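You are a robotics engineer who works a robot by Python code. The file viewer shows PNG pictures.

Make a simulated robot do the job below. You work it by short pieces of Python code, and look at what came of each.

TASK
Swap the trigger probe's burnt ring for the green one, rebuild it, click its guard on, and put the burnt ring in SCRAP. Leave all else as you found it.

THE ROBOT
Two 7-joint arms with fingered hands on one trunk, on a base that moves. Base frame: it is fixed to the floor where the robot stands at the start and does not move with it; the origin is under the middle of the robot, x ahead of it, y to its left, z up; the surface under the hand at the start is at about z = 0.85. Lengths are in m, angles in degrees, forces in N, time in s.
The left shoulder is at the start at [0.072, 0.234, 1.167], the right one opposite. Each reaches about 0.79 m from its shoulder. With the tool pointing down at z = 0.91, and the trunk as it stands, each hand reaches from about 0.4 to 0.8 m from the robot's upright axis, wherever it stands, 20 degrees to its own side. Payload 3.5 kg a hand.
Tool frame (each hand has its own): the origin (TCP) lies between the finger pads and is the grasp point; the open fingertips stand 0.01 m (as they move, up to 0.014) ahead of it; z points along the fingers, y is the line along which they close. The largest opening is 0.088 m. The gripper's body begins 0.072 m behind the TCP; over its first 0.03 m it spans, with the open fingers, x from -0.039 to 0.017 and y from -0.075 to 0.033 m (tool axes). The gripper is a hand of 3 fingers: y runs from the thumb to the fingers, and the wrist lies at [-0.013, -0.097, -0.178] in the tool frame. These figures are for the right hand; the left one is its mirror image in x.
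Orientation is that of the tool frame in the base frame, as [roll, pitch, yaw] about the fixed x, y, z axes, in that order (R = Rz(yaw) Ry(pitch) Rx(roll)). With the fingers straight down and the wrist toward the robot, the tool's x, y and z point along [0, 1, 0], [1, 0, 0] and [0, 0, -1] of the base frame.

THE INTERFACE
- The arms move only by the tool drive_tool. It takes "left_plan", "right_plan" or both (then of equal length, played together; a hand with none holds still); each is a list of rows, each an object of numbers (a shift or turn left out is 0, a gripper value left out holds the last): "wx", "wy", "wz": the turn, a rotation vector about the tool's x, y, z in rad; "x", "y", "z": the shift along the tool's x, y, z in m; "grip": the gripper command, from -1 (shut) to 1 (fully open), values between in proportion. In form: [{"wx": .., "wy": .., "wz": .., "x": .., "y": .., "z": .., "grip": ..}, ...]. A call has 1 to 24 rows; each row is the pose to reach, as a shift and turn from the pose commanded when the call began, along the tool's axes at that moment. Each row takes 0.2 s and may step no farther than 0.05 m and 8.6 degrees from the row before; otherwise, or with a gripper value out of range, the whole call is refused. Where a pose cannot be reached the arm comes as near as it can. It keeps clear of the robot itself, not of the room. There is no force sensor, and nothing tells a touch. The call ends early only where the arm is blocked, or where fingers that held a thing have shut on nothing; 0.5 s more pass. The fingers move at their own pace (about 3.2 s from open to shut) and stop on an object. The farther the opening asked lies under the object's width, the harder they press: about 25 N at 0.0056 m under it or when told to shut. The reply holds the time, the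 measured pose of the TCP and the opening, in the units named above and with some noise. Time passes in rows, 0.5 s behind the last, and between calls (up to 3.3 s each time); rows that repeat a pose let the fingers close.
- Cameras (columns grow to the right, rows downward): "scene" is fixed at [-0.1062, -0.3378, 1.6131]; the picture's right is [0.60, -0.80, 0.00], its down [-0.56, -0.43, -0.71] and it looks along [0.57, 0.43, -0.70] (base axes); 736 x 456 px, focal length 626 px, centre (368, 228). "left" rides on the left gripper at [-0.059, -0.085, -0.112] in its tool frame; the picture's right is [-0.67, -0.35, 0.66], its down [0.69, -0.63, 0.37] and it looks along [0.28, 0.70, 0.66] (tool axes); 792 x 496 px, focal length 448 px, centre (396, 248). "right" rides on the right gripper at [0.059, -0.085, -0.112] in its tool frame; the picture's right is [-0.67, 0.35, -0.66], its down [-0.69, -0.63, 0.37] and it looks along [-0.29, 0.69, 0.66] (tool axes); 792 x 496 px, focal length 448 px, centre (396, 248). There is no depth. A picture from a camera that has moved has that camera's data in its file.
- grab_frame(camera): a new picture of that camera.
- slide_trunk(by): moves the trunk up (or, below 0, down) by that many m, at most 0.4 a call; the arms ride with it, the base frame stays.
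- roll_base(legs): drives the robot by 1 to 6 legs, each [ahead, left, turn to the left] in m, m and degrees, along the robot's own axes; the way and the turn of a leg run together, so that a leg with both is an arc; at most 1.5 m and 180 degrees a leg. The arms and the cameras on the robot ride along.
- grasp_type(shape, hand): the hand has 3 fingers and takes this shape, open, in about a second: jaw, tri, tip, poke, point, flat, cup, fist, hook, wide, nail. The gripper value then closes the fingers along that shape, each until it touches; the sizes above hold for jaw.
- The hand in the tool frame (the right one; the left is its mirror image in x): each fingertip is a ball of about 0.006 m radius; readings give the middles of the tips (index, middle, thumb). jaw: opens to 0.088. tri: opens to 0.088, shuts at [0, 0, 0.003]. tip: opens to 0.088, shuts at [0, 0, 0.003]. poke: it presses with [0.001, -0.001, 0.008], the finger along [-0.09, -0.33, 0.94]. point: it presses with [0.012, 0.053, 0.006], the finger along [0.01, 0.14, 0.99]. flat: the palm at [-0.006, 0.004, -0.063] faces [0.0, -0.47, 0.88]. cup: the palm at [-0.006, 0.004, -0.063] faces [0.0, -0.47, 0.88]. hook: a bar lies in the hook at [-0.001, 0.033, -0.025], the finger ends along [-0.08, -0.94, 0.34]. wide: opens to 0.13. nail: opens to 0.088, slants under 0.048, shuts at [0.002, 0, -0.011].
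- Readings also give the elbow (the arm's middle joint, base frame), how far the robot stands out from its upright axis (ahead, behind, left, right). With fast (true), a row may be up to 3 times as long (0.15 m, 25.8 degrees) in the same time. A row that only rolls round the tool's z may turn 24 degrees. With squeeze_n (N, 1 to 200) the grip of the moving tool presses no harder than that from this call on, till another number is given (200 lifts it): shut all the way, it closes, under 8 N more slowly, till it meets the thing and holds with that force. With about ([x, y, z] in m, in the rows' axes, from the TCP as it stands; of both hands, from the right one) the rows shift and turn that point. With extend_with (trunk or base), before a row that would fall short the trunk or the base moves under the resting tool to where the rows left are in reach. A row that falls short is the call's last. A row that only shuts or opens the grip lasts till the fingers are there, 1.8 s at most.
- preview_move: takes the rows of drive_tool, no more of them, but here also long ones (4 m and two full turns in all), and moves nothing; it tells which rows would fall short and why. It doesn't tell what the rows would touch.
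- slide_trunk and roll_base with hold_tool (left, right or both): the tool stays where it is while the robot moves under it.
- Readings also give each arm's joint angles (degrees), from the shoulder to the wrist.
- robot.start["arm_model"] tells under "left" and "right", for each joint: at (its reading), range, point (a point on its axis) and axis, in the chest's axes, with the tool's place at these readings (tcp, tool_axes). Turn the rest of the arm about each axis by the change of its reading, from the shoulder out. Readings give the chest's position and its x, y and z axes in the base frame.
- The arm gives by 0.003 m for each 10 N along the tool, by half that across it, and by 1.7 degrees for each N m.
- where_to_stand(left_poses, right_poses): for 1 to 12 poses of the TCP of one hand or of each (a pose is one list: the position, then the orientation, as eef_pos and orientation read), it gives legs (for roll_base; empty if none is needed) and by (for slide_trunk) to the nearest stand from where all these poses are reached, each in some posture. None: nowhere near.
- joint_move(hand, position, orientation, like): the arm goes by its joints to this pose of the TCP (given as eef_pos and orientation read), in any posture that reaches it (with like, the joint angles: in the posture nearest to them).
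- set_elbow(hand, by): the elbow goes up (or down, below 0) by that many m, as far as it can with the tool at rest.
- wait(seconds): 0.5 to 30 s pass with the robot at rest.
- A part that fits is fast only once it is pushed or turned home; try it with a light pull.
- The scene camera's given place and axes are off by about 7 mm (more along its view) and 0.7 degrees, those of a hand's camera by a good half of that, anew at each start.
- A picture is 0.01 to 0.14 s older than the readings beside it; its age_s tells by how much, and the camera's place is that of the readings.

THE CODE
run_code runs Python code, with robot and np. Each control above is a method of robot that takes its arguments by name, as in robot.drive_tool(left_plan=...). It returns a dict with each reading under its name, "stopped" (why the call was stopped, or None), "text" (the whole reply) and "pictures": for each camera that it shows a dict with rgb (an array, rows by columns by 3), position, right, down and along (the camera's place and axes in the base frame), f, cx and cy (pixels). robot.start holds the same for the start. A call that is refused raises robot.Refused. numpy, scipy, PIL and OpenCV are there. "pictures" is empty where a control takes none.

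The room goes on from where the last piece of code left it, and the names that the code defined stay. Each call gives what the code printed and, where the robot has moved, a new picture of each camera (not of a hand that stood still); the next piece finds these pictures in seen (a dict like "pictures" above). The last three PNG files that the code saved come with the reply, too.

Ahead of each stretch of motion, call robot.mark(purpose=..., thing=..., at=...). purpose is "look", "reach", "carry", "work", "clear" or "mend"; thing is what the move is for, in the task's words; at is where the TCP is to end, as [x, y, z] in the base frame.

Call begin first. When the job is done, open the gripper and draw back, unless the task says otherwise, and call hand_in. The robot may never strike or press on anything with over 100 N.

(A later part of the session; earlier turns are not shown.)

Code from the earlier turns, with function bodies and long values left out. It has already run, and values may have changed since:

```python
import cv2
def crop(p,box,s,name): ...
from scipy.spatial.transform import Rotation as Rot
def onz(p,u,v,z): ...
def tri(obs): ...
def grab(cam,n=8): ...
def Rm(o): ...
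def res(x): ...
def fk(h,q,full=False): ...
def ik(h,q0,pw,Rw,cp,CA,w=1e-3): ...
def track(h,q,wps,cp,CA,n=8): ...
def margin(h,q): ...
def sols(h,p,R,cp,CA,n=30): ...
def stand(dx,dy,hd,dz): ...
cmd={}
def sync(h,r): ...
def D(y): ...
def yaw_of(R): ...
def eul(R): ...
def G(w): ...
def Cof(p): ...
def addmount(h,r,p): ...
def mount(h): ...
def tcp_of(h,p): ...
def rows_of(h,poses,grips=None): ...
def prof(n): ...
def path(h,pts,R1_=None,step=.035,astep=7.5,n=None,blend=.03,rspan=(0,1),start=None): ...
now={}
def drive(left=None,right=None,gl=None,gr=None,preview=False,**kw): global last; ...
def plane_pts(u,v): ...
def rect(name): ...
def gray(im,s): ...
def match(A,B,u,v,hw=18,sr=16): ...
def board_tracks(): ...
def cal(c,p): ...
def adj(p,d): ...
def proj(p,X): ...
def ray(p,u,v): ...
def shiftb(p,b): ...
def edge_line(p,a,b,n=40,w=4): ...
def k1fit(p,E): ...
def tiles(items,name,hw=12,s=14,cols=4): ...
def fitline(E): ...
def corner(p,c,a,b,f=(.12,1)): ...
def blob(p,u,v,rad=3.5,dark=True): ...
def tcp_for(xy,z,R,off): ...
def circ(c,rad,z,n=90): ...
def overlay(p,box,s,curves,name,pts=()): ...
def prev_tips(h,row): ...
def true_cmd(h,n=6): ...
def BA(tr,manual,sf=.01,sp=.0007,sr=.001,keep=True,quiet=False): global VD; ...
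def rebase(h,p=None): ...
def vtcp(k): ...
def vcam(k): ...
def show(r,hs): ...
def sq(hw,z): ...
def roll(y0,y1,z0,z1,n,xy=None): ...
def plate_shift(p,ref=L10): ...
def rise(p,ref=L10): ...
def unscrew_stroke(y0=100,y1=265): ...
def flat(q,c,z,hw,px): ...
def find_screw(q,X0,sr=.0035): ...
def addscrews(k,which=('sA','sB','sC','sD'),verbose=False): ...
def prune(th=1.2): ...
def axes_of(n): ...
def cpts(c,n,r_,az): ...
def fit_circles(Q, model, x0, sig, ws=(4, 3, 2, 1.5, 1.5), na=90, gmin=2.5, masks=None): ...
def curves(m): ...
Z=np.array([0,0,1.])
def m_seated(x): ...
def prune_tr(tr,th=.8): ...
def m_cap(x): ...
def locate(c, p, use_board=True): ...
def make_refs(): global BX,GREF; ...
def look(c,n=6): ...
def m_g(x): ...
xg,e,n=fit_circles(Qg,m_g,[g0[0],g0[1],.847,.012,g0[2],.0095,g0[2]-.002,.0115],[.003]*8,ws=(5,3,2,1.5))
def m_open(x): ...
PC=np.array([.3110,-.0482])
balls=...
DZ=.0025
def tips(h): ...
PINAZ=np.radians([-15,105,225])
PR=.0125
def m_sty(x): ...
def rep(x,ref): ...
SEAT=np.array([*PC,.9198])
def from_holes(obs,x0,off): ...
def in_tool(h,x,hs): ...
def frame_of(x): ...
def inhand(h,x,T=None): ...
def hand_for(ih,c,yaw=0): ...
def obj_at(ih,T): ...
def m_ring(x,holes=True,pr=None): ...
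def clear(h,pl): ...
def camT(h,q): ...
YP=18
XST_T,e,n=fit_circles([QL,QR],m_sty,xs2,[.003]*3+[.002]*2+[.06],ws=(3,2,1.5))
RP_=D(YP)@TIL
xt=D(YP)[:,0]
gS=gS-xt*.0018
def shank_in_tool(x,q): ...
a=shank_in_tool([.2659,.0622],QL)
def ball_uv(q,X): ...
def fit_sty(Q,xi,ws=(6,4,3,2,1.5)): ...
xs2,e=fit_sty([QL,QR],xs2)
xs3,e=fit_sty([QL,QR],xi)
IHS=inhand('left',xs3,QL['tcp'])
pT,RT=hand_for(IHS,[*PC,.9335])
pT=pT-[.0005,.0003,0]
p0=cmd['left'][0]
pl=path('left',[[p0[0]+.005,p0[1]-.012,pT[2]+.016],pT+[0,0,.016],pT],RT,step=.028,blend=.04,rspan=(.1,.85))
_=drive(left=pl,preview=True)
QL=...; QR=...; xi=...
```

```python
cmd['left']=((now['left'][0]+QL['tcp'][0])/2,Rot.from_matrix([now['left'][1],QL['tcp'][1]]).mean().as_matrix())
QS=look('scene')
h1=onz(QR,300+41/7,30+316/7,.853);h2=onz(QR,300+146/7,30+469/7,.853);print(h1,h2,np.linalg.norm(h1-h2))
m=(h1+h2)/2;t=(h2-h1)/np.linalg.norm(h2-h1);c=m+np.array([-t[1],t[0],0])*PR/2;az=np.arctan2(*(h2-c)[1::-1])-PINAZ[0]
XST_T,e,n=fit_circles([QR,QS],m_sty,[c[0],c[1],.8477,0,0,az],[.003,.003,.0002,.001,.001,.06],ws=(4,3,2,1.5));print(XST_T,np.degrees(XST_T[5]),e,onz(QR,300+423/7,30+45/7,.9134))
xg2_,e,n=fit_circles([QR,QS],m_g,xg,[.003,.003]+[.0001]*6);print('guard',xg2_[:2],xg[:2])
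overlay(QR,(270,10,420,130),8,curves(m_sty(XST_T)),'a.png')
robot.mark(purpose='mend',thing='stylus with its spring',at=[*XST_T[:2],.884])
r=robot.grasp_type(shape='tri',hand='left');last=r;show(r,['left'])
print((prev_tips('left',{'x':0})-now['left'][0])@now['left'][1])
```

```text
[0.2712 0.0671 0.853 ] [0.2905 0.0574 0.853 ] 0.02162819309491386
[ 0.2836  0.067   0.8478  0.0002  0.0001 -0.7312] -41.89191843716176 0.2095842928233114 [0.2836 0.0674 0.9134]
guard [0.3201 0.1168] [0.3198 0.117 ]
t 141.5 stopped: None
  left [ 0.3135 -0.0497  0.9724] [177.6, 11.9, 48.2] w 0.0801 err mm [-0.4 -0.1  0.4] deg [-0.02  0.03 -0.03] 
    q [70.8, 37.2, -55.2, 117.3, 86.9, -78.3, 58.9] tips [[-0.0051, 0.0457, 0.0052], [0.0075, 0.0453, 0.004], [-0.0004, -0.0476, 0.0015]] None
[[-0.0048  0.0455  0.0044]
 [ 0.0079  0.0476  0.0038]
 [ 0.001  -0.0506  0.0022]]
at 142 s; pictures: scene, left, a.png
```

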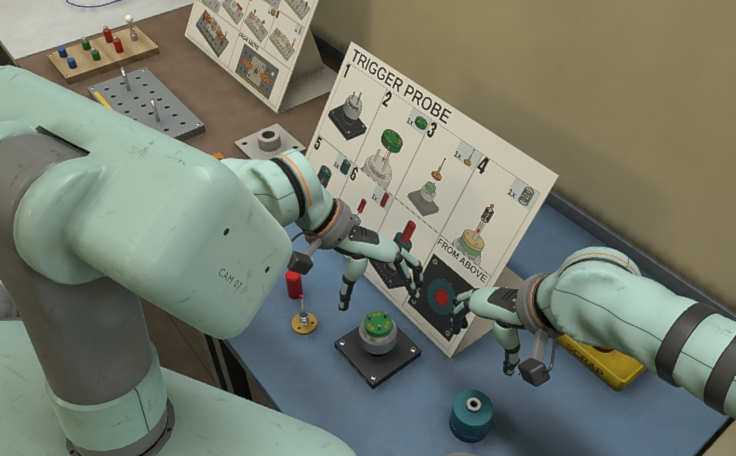

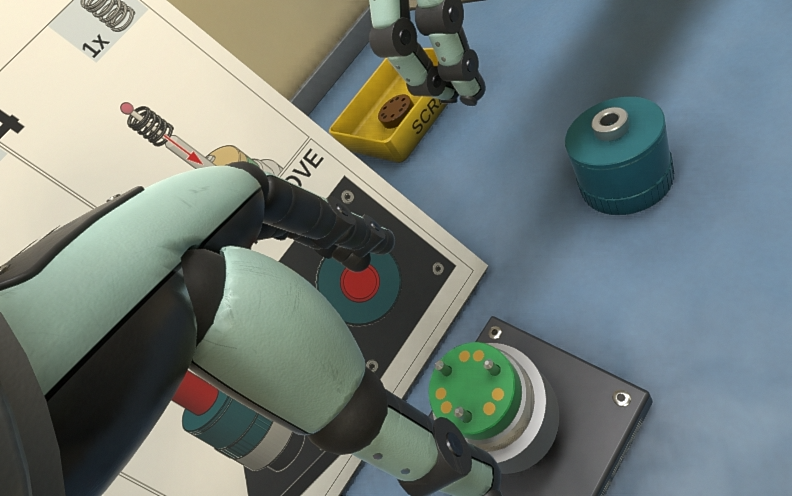

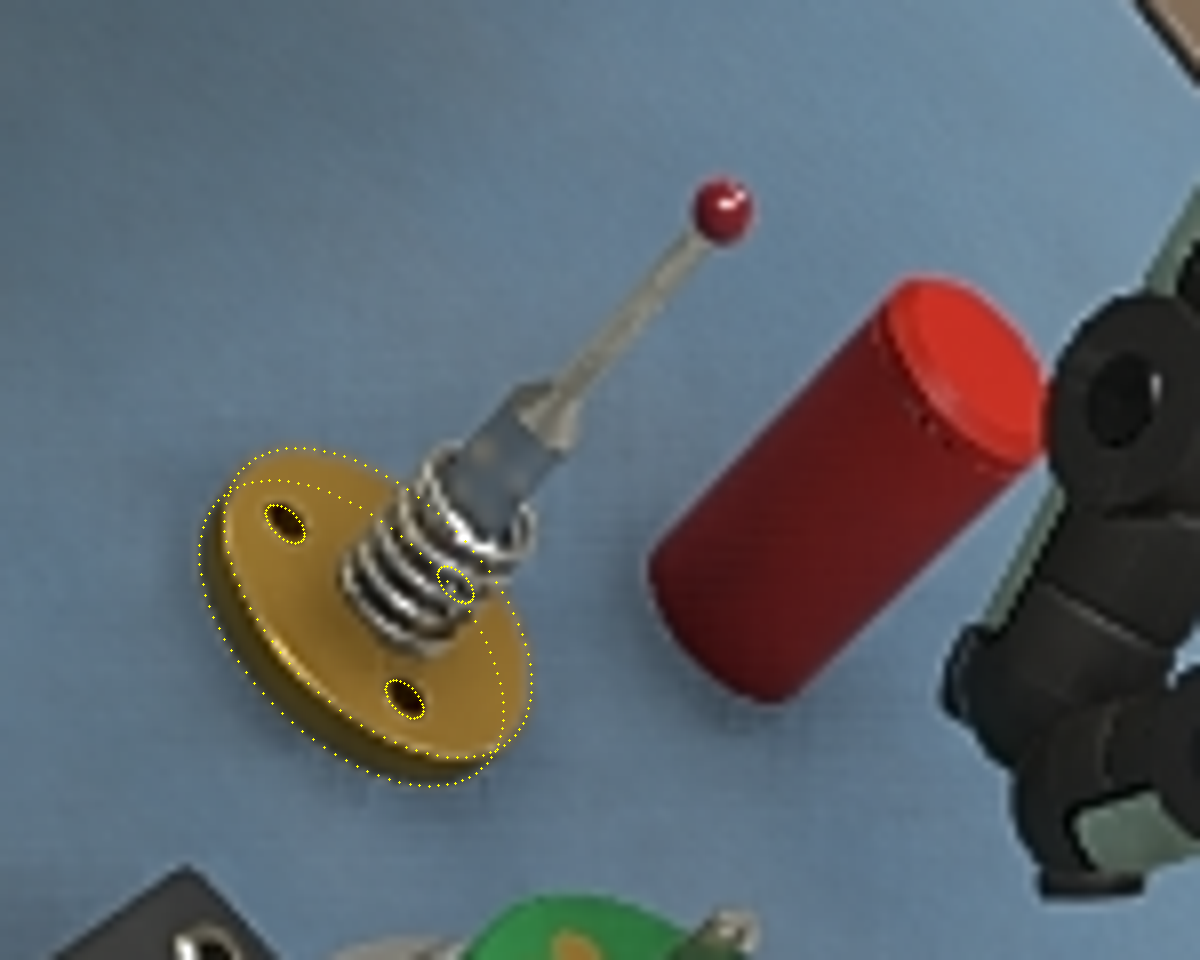

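```python
XST_T[:2]=[.2836,.0672]
YP=12;RP_=Rm([175,0,YP]);print(RP_.T@Z)
ZG=.8477+.031+DZ
gS=np.r_[XST_T[:2],ZG]-RP_@[.001,-.001,.003]
robot.mark(purpose='mend',thing='stylus with its spring',at=list(gS))
pl=path('left',[gS+[-.001,.005,.075],gS],RP_,step=.02,blend=.035,rspan=(0,.7))
_=drive(left=pl,preview=True)
if 'every row' in _['text']:
    r=drive(left=pl,gl=G(.02))
    QR=look('right');QL=look('left');QS=look('scene');print(QL['tcp'][0],gS)
    xs2,e=fit_sty([QL,QR],XST_T);rep(xs2,XST_T[:3]);print(shank_in_tool(xs2,QL))
    overlay(QL,(300,240,540,440),5,balls(QL,'left'),'a.png');overlay(QR,(280,0,400,120),9,balls(QR,'left'),'b.png');crop(QS,(250,245,350,345),9,'c.png')
```

```text
[ 0.      0.0872 -0.9962]
every row is in reach
left fingertips at the last pose, as now bent (base frame): [[0.285, 0.021, 0.883], [0.3, 0.02, 0.885], [0.272, 0.116, 0.878]]
t 144.5 stopped: None
  left [0.2821 0.0675 0.8836] [175.0, 0.2, 12.2] w 0.0211 err mm [-0.7  1.2 -0.7] deg [-0.04  0.2   0.2 ] 
    q [49.6, 49.4, -46.6, 114.4, 107.0, -74.3, -11.6] tips [[-0.0068, 0.0159, 0.0033], [0.0062, 0.0155, 0.0033], [0.0004, -0.017, 0.0019]] [230.0, -110.0]
[0.283  0.0671 0.8838] [0.2828 0.0663 0.8843]
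  ball views 0 e 0.31
d mm [ 0.14 -0.26 -0.06] tilt/yaw [ -0.08   0.04 -40.53]
(array([0.74, 0.08, 2.13]), array([1.49, 0.72, 1.97]))
at 145 s; pictures: scene, left, a.png, b.png, c.png
```

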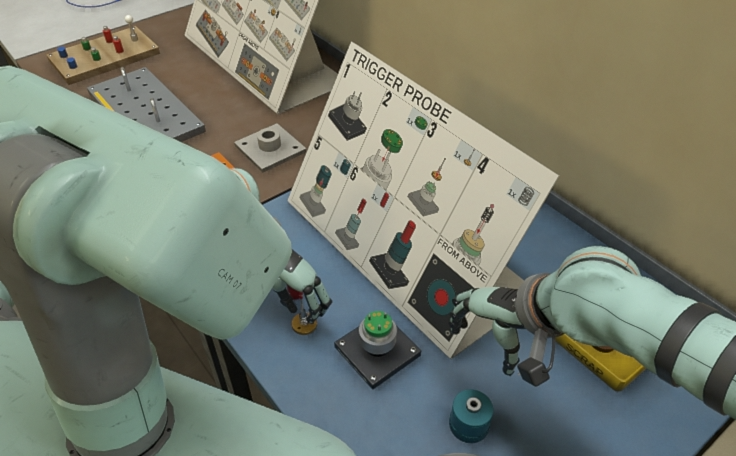

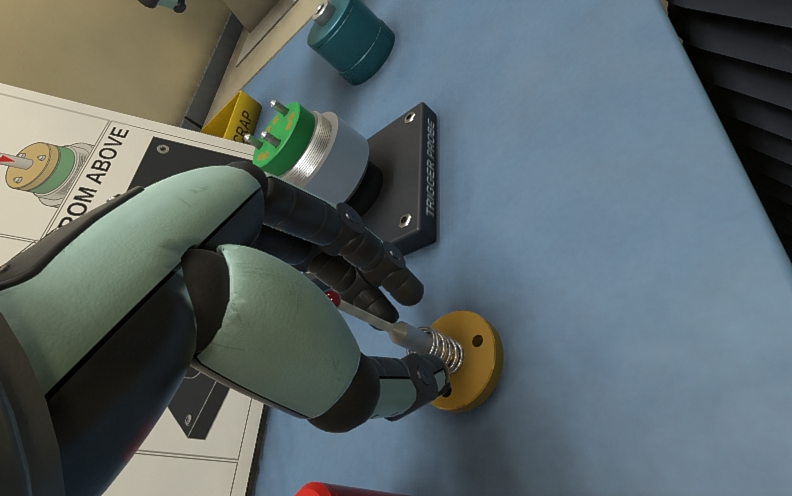

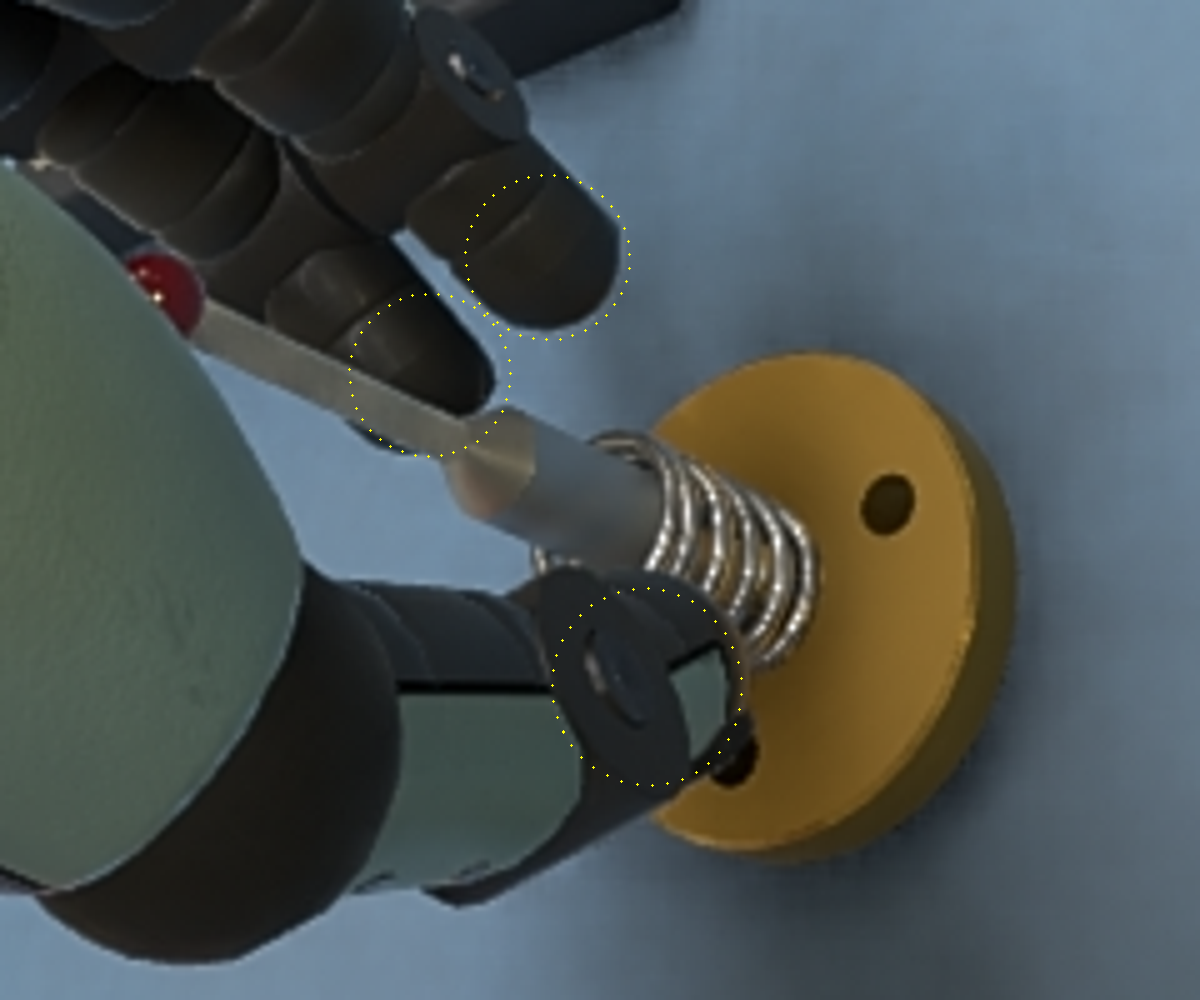

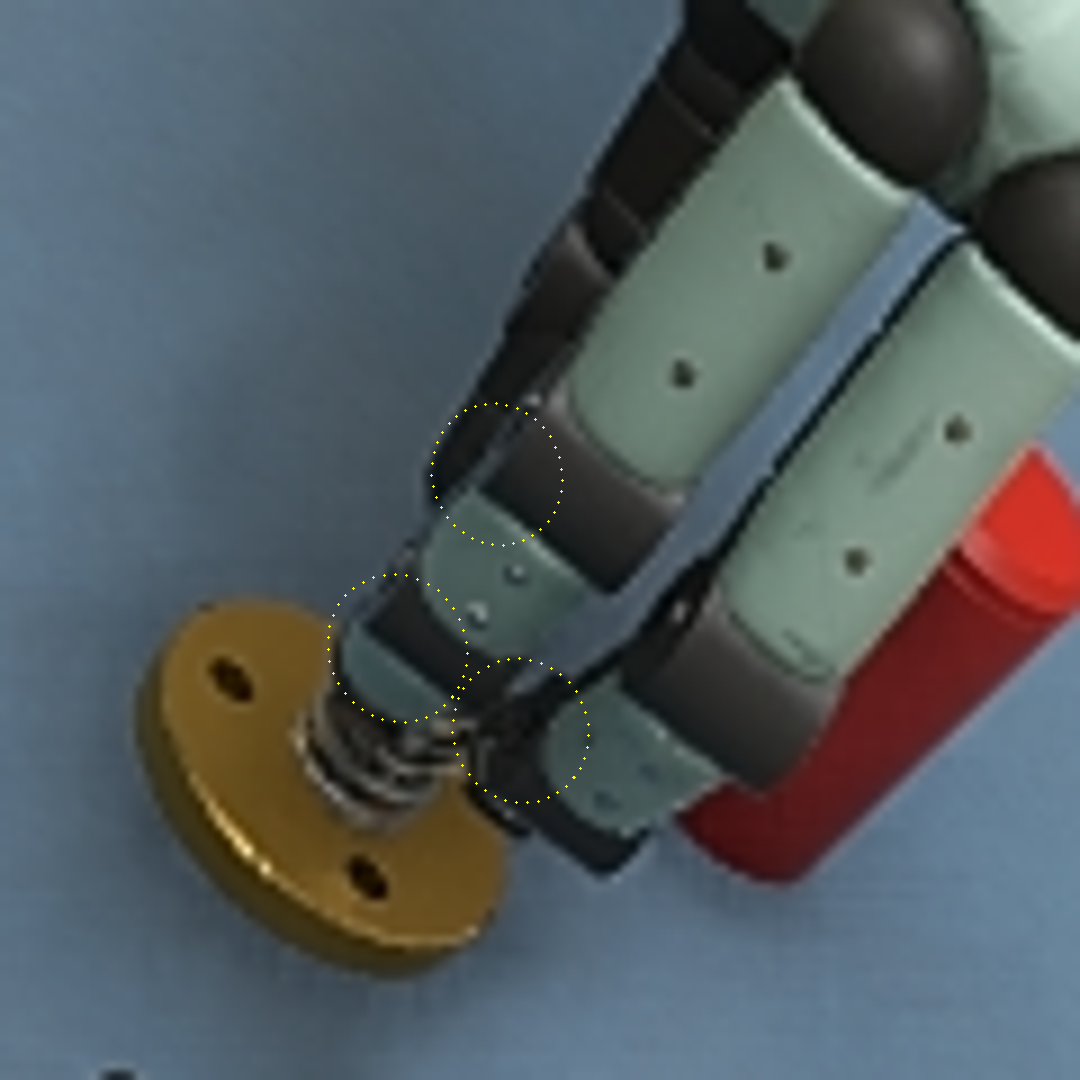

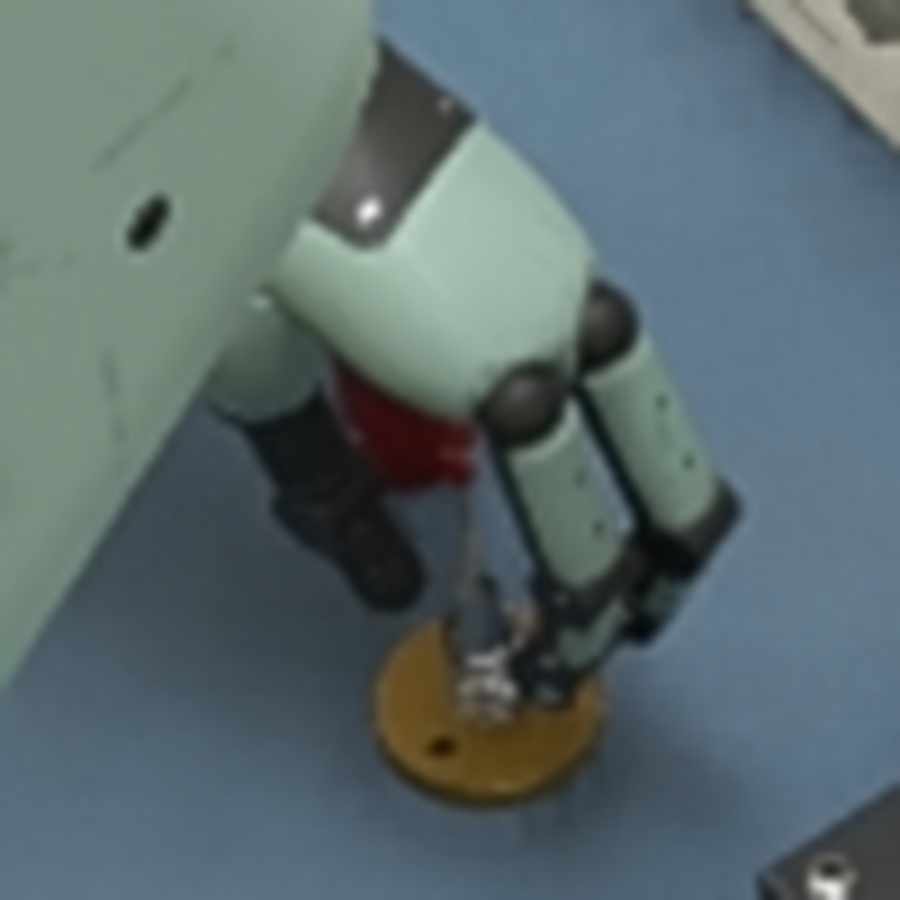

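```python
gS=gS+D(YP)[:,0]*.0009
r=drive(left=[(gS,RP_)]*2,gl=[None,-1],squeeze_n=5)
QR=look('right');QL=look('left')
xs2,e=fit_sty([QL,QR],xs2);rep(xs2,XST_T[:3]);print(in_tool('left',xs2,[0,.0315,.066]));IHS=inhand('left',xs2,QL['tcp'])
overlay(QL,(300,240,540,440),5,curves(m_sty(xs2)),'c.png')
if np.abs(xs2[3:5]).max()<.12 and e<.45:
    robot.mark(purpose='carry',thing='stylus with its spring',at=[*PC,.956])
    r=drive(left=[(gS+[0,0,z],RP_) for z in(.001,.003,.005,.007)])
    QR=look('right');QL=look('left');QS=look('scene')
    xi=obj_at(IHS,QL['tcp']);xs3,e=fit_sty([QL,QR],xi,ws=(9,6,4,3,2,1.5));rep(xi,XST_T[:3]);rep(xs3,XST_T[:3]);print(in_tool('left',xs3,[0,.0315,.066]))
    overlay(QL,(300,240,540,440),5,curves(m_sty(xs3)),'a.png');overlay(QR,(280,0,400,120),9,curves(m_sty(xs3)),'b.png')
```

```text
t 146.0 stopped: None
  left [0.2832 0.0671 0.883 ] [175.1, 0.1, 12.2] w 0.0 err mm [-0.5  0.6 -1.3] deg [0.08 0.12 0.2 ] 
    q [49.7, 49.4, -46.6, 114.3, 107.0, -74.3, -11.6] tips [[-0.0067, 0.0017, 0.0042], [0.0081, 0.0044, 0.0035], [0.0, -0.0091, 0.003]] [230.0, -110.0]
  ball views 0 e 0.27
d mm [ 0.83 -0.53 -0.03] tilt/yaw [  0.3   -0.02 -43.61]
[array([ 1.2, -2.1, 32.7]), array([1.3, 0.6, 1.3]), array([  1.4,   3.6, -33.1])]
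t 147.3 stopped: None
  left [0.2826 0.0675 0.8899] [175.1, 0.1, 12.2] w 0.0 err mm [-1.1  1.  -1.4] deg [0.08 0.12 0.2 ] 
    q [50.5, 49.9, -46.4, 114.9, 107.7, -74.6, -10.7] tips [[-0.0066, 0.0021, 0.0026], [0.0082, 0.0042, 0.0032], [0.0001, -0.0091, 0.0015]] [240.0, -110.0]
  ball views 0 e 0.31
d mm [ 0.44 -0.61  6.73] tilt/yaw [  0.24  -0.01 -43.54]
d mm [ 0.78 -1.76  7.12] tilt/yaw [  1.13   1.12 -40.64]
[array([ 1.4, -0.4, 32.6]), array([2. , 1.8, 1.2]), array([  2.8,   4.3, -33.2])]
at 147 s; pictures: scene, left, c.png, a.png, b.png
```

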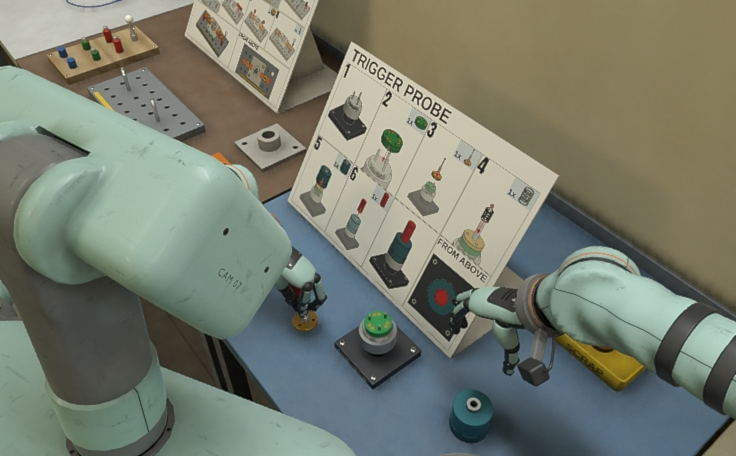

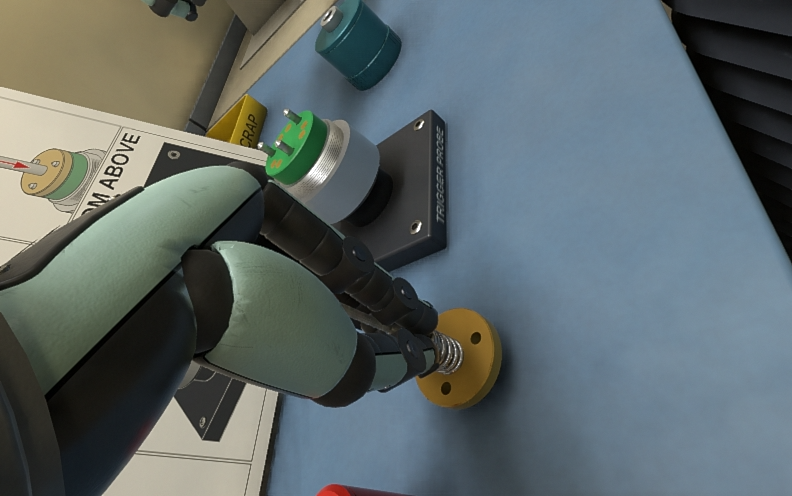

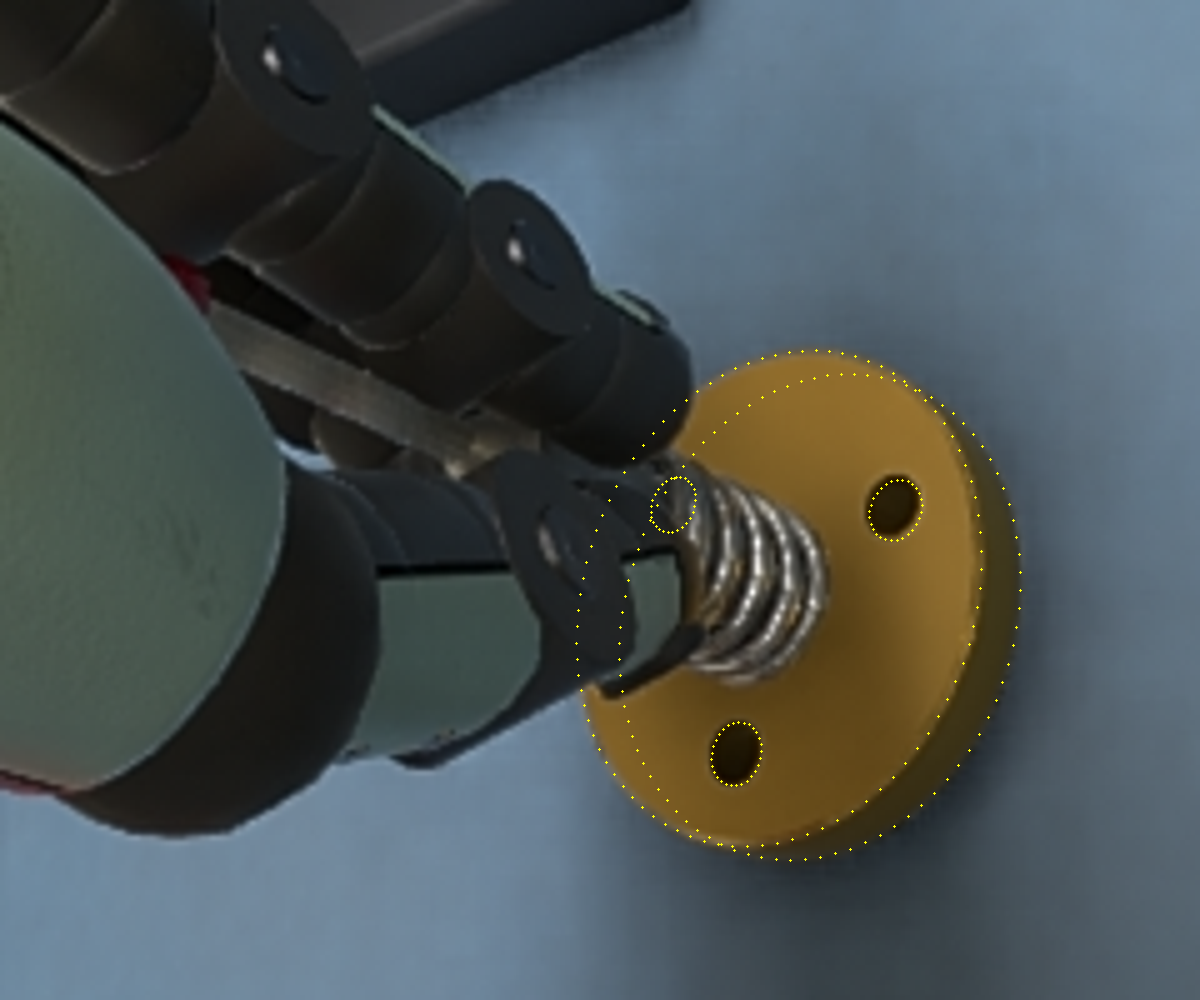

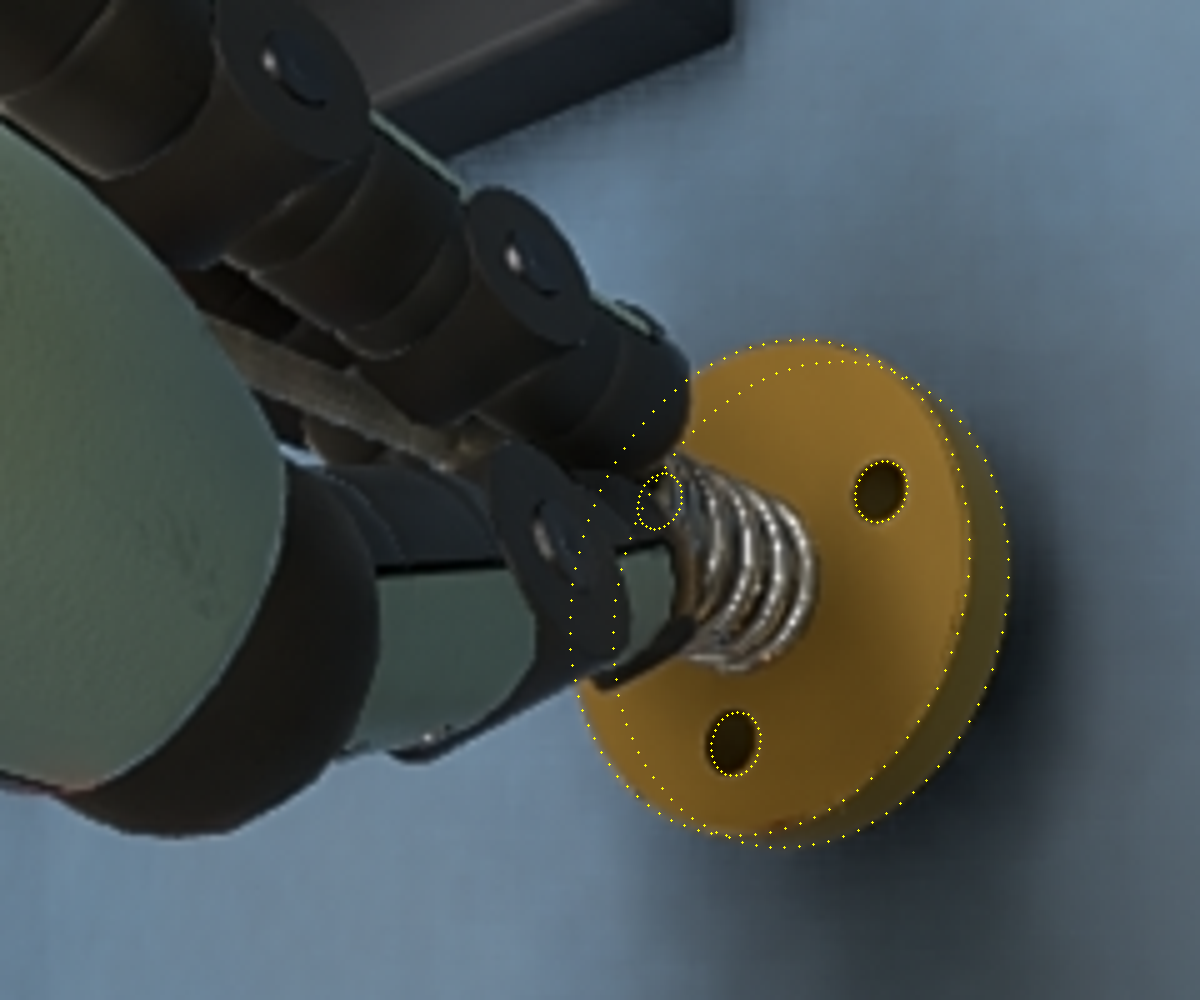

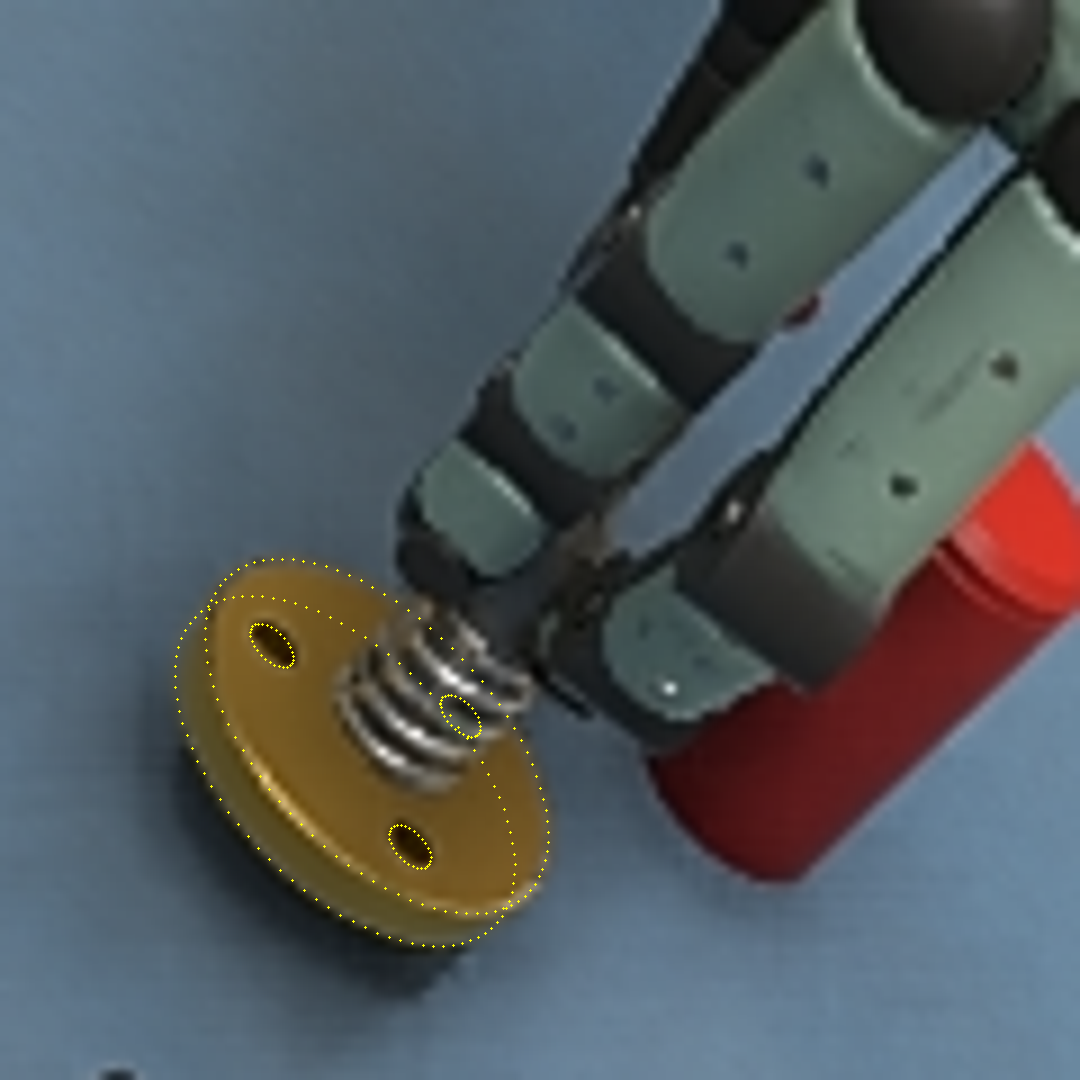

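```python
IHS=inhand('left',xs3,QL['tcp']);print(IHS[0]);Lprev=QL
p0=cmd['left'][0]
pl=path('left',[p0+[.004,-.02,.002]],Rm([175,0,27]),n=4)
r=drive(left=pl,squeeze_n=4)
QR=look('right');QL=look('left')
xi=obj_at(IHS,QL['tcp']);xs3,e=fit_sty([QL,QR],xi,ws=(9,6,4,3,2,1.5));rep(xi,XST_T[:3]);rep(xs3,XST_T[:3]);print(inhand('left',xs3,QL['tcp'])[0])
A=gray(Lprev['rgb'],.8);B=gray(QL['rgb'],.8)
for u,v in[(476,338),(447,388),(408,347),(403,292)]:
    m=match(A,B,u,v,hw=9,sr=8);print(None if m is None else np.round([m[0]-u,m[1]-v,m[2]],2))
overlay(QL,(300,240,540,440),5,curves(m_sty(xs3)),'a.png');overlay(QR,(280,0,400,120),9,curves(m_sty(xs3)),'b.png')
```

```text
[ 0.0007 -0.0013  0.0362]
t 148.6 stopped: None
  left [0.2874 0.0464 0.8913] [174.9, 0.0, 27.0] w 0.0 err mm [-0.3 -0.1 -2. ] deg [-0.09 -0.05 -0.  ] 
    q [49.8, 48.5, -48.1, 121.0, 89.8, -70.4, 11.7] tips [[-0.0081, 0.0011, 0.0026], [0.0063, 0.0049, 0.0038], [-0.0004, -0.0085, 0.0029]] [250.0, -90.0]
  ball views 0 e 0.25
d mm [  5.74 -21.9    8.19] tilt/yaw [  0.56   1.6  -25.91]
d mm [  3.5  -21.94   8.  ] tilt/yaw [  4.15   1.55 -31.24]
[-0.0013 -0.0023  0.0363]
[ 3.63 -0.27  0.98]
[ 3.47 -0.67  0.97]
[-0.77 -1.02  0.94]
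[0.37 1.15 0.9 ]
at 149 s; pictures: scene, left, a.png, b.png
```

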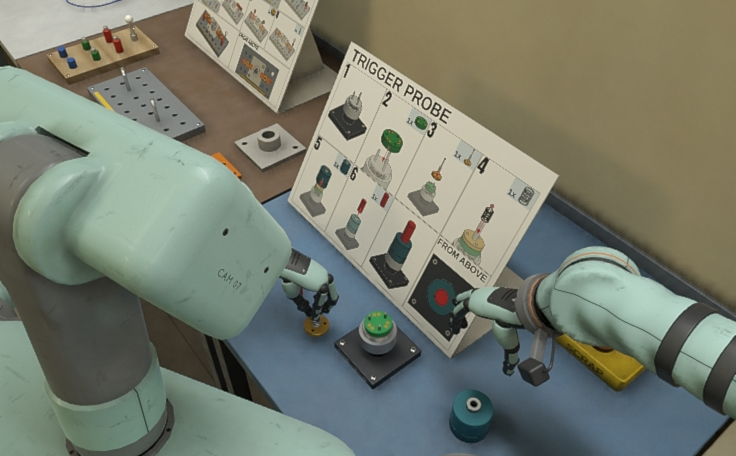

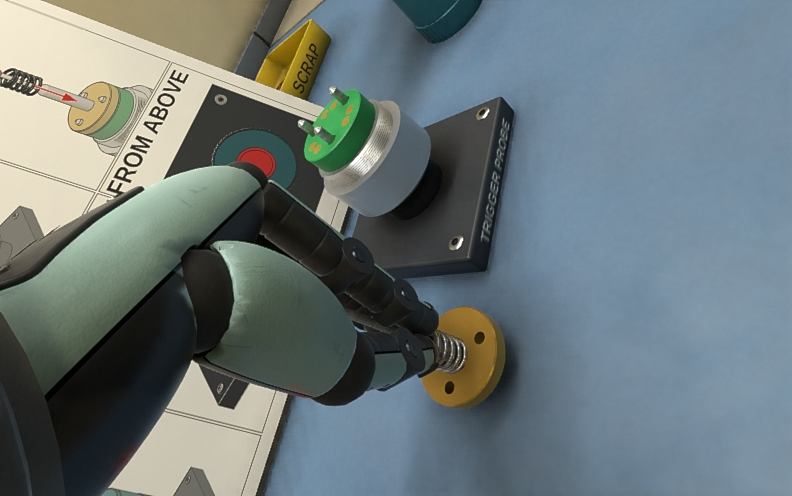

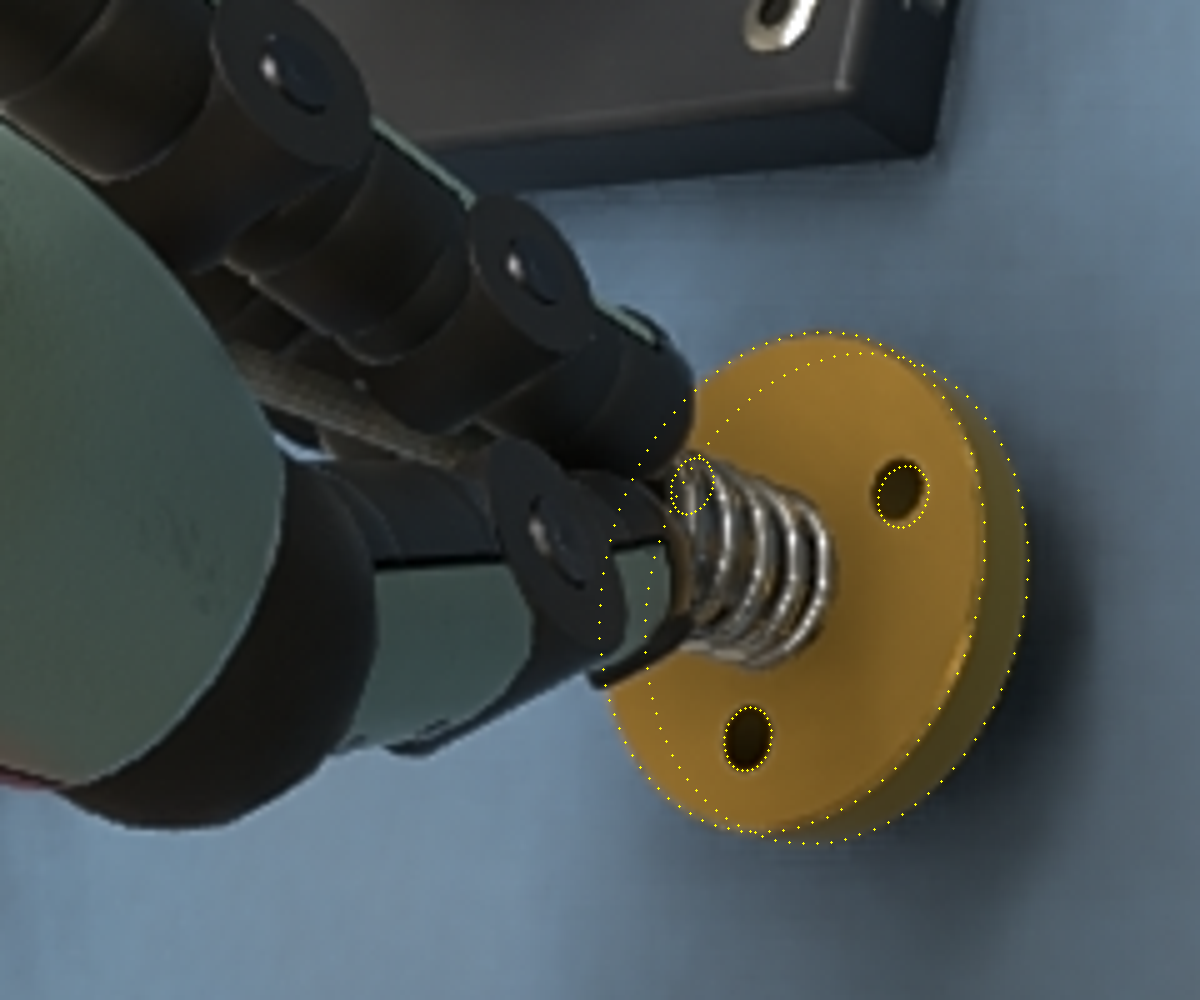

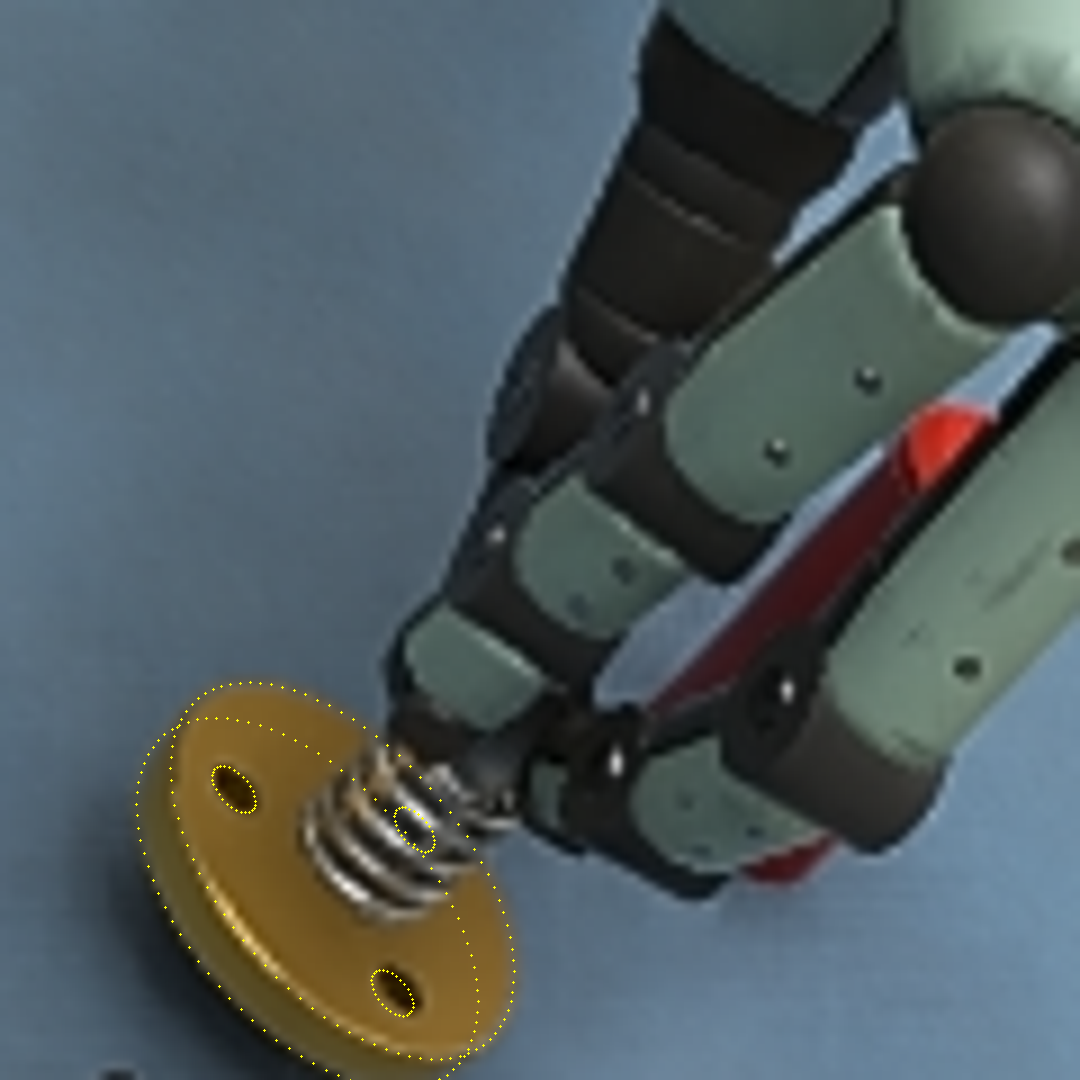

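```python
xs3,e,n=fit_circles([QL],m_sty,xs3,[.0005]*3+[.01]*2+[.06],ws=(3,2,1.5));rep(xs3,XST_T[:3])
IHS=inhand('left',xs3,QL['tcp']);Lprev=QL
pT,RT=hand_for(IHS,[*PC,.9335]);pT=pT-[0,0,-.0012];print(pT,eul(RT))
p0=cmd['left'][0]
pl=path('left',[[p0[0]+.005,p0[1]-.015,pT[2]+.014],pT+[0,0,.014],pT],RT,step=.022,blend=.035,rspan=(.0,.85))
print(len(pl),clear('left',pl).min());_=drive(left=pl,preview=True)
if 'every row' in _['text']:
    r=drive(left=pl)
    QR=look('right');QL=look('left');QS=look('scene')
    xi=obj_at(IHS,QL['tcp']);xs4,e=fit_sty([QL,QR],xi,ws=(9,6,4,3,2,1.5));rep(xi,SEAT);rep(xs4,SEAT);print(inhand('left',xs4,QL['tcp'])[0],QL['tcp'][0]-cmd['left'][0])
    overlay(QL,(340,260,600,470),5,curves(m_sty(xs4)),'a.png');overlay(QR,(300,30,480,200),7,curves(m_sty(xs4)),'b.png')
```

```text
d mm [  3.96 -22.19   7.32] tilt/yaw [  3.85   1.66 -31.89]
[ 0.3087 -0.0489  0.9717] [174.57  -4.22  58.96]
10 0.083
every row is in reach
left fingertips at the last pose, as now bent (base frame): [[0.306, -0.054, 0.967], [0.317, -0.044, 0.968], [0.302, -0.044, 0.967]]
t 150.9 stopped: None
  left [ 0.3083 -0.048   0.9694] [174.4, -4.1, 58.8] w 0.0 err mm [-0.4  0.9 -2.3] deg [-0.18 -0.08 -0.17] 
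    q [73.2, 32.0, -59.9, 126.6, 72.5, -100.9, 84.2] tips [[-0.0065, -0.0005, 0.0022], [0.0082, 0.0033, 0.0031], [-0.0004, -0.0085, 0.0029]] [150.0, -50.0]
  ball views 0 e 0.3
d mm [-0.96  0.93 13.87] tilt/yaw [-0.06  0.16 -0.14]
d mm [-0.09  1.43 15.05] tilt/yaw [-2.25 -0.23  2.27]
[-0.     -0.0013  0.036 ] [-0.001  0.001 -0.001]
at 151 s; pictures: scene, left, a.png, b.png
```

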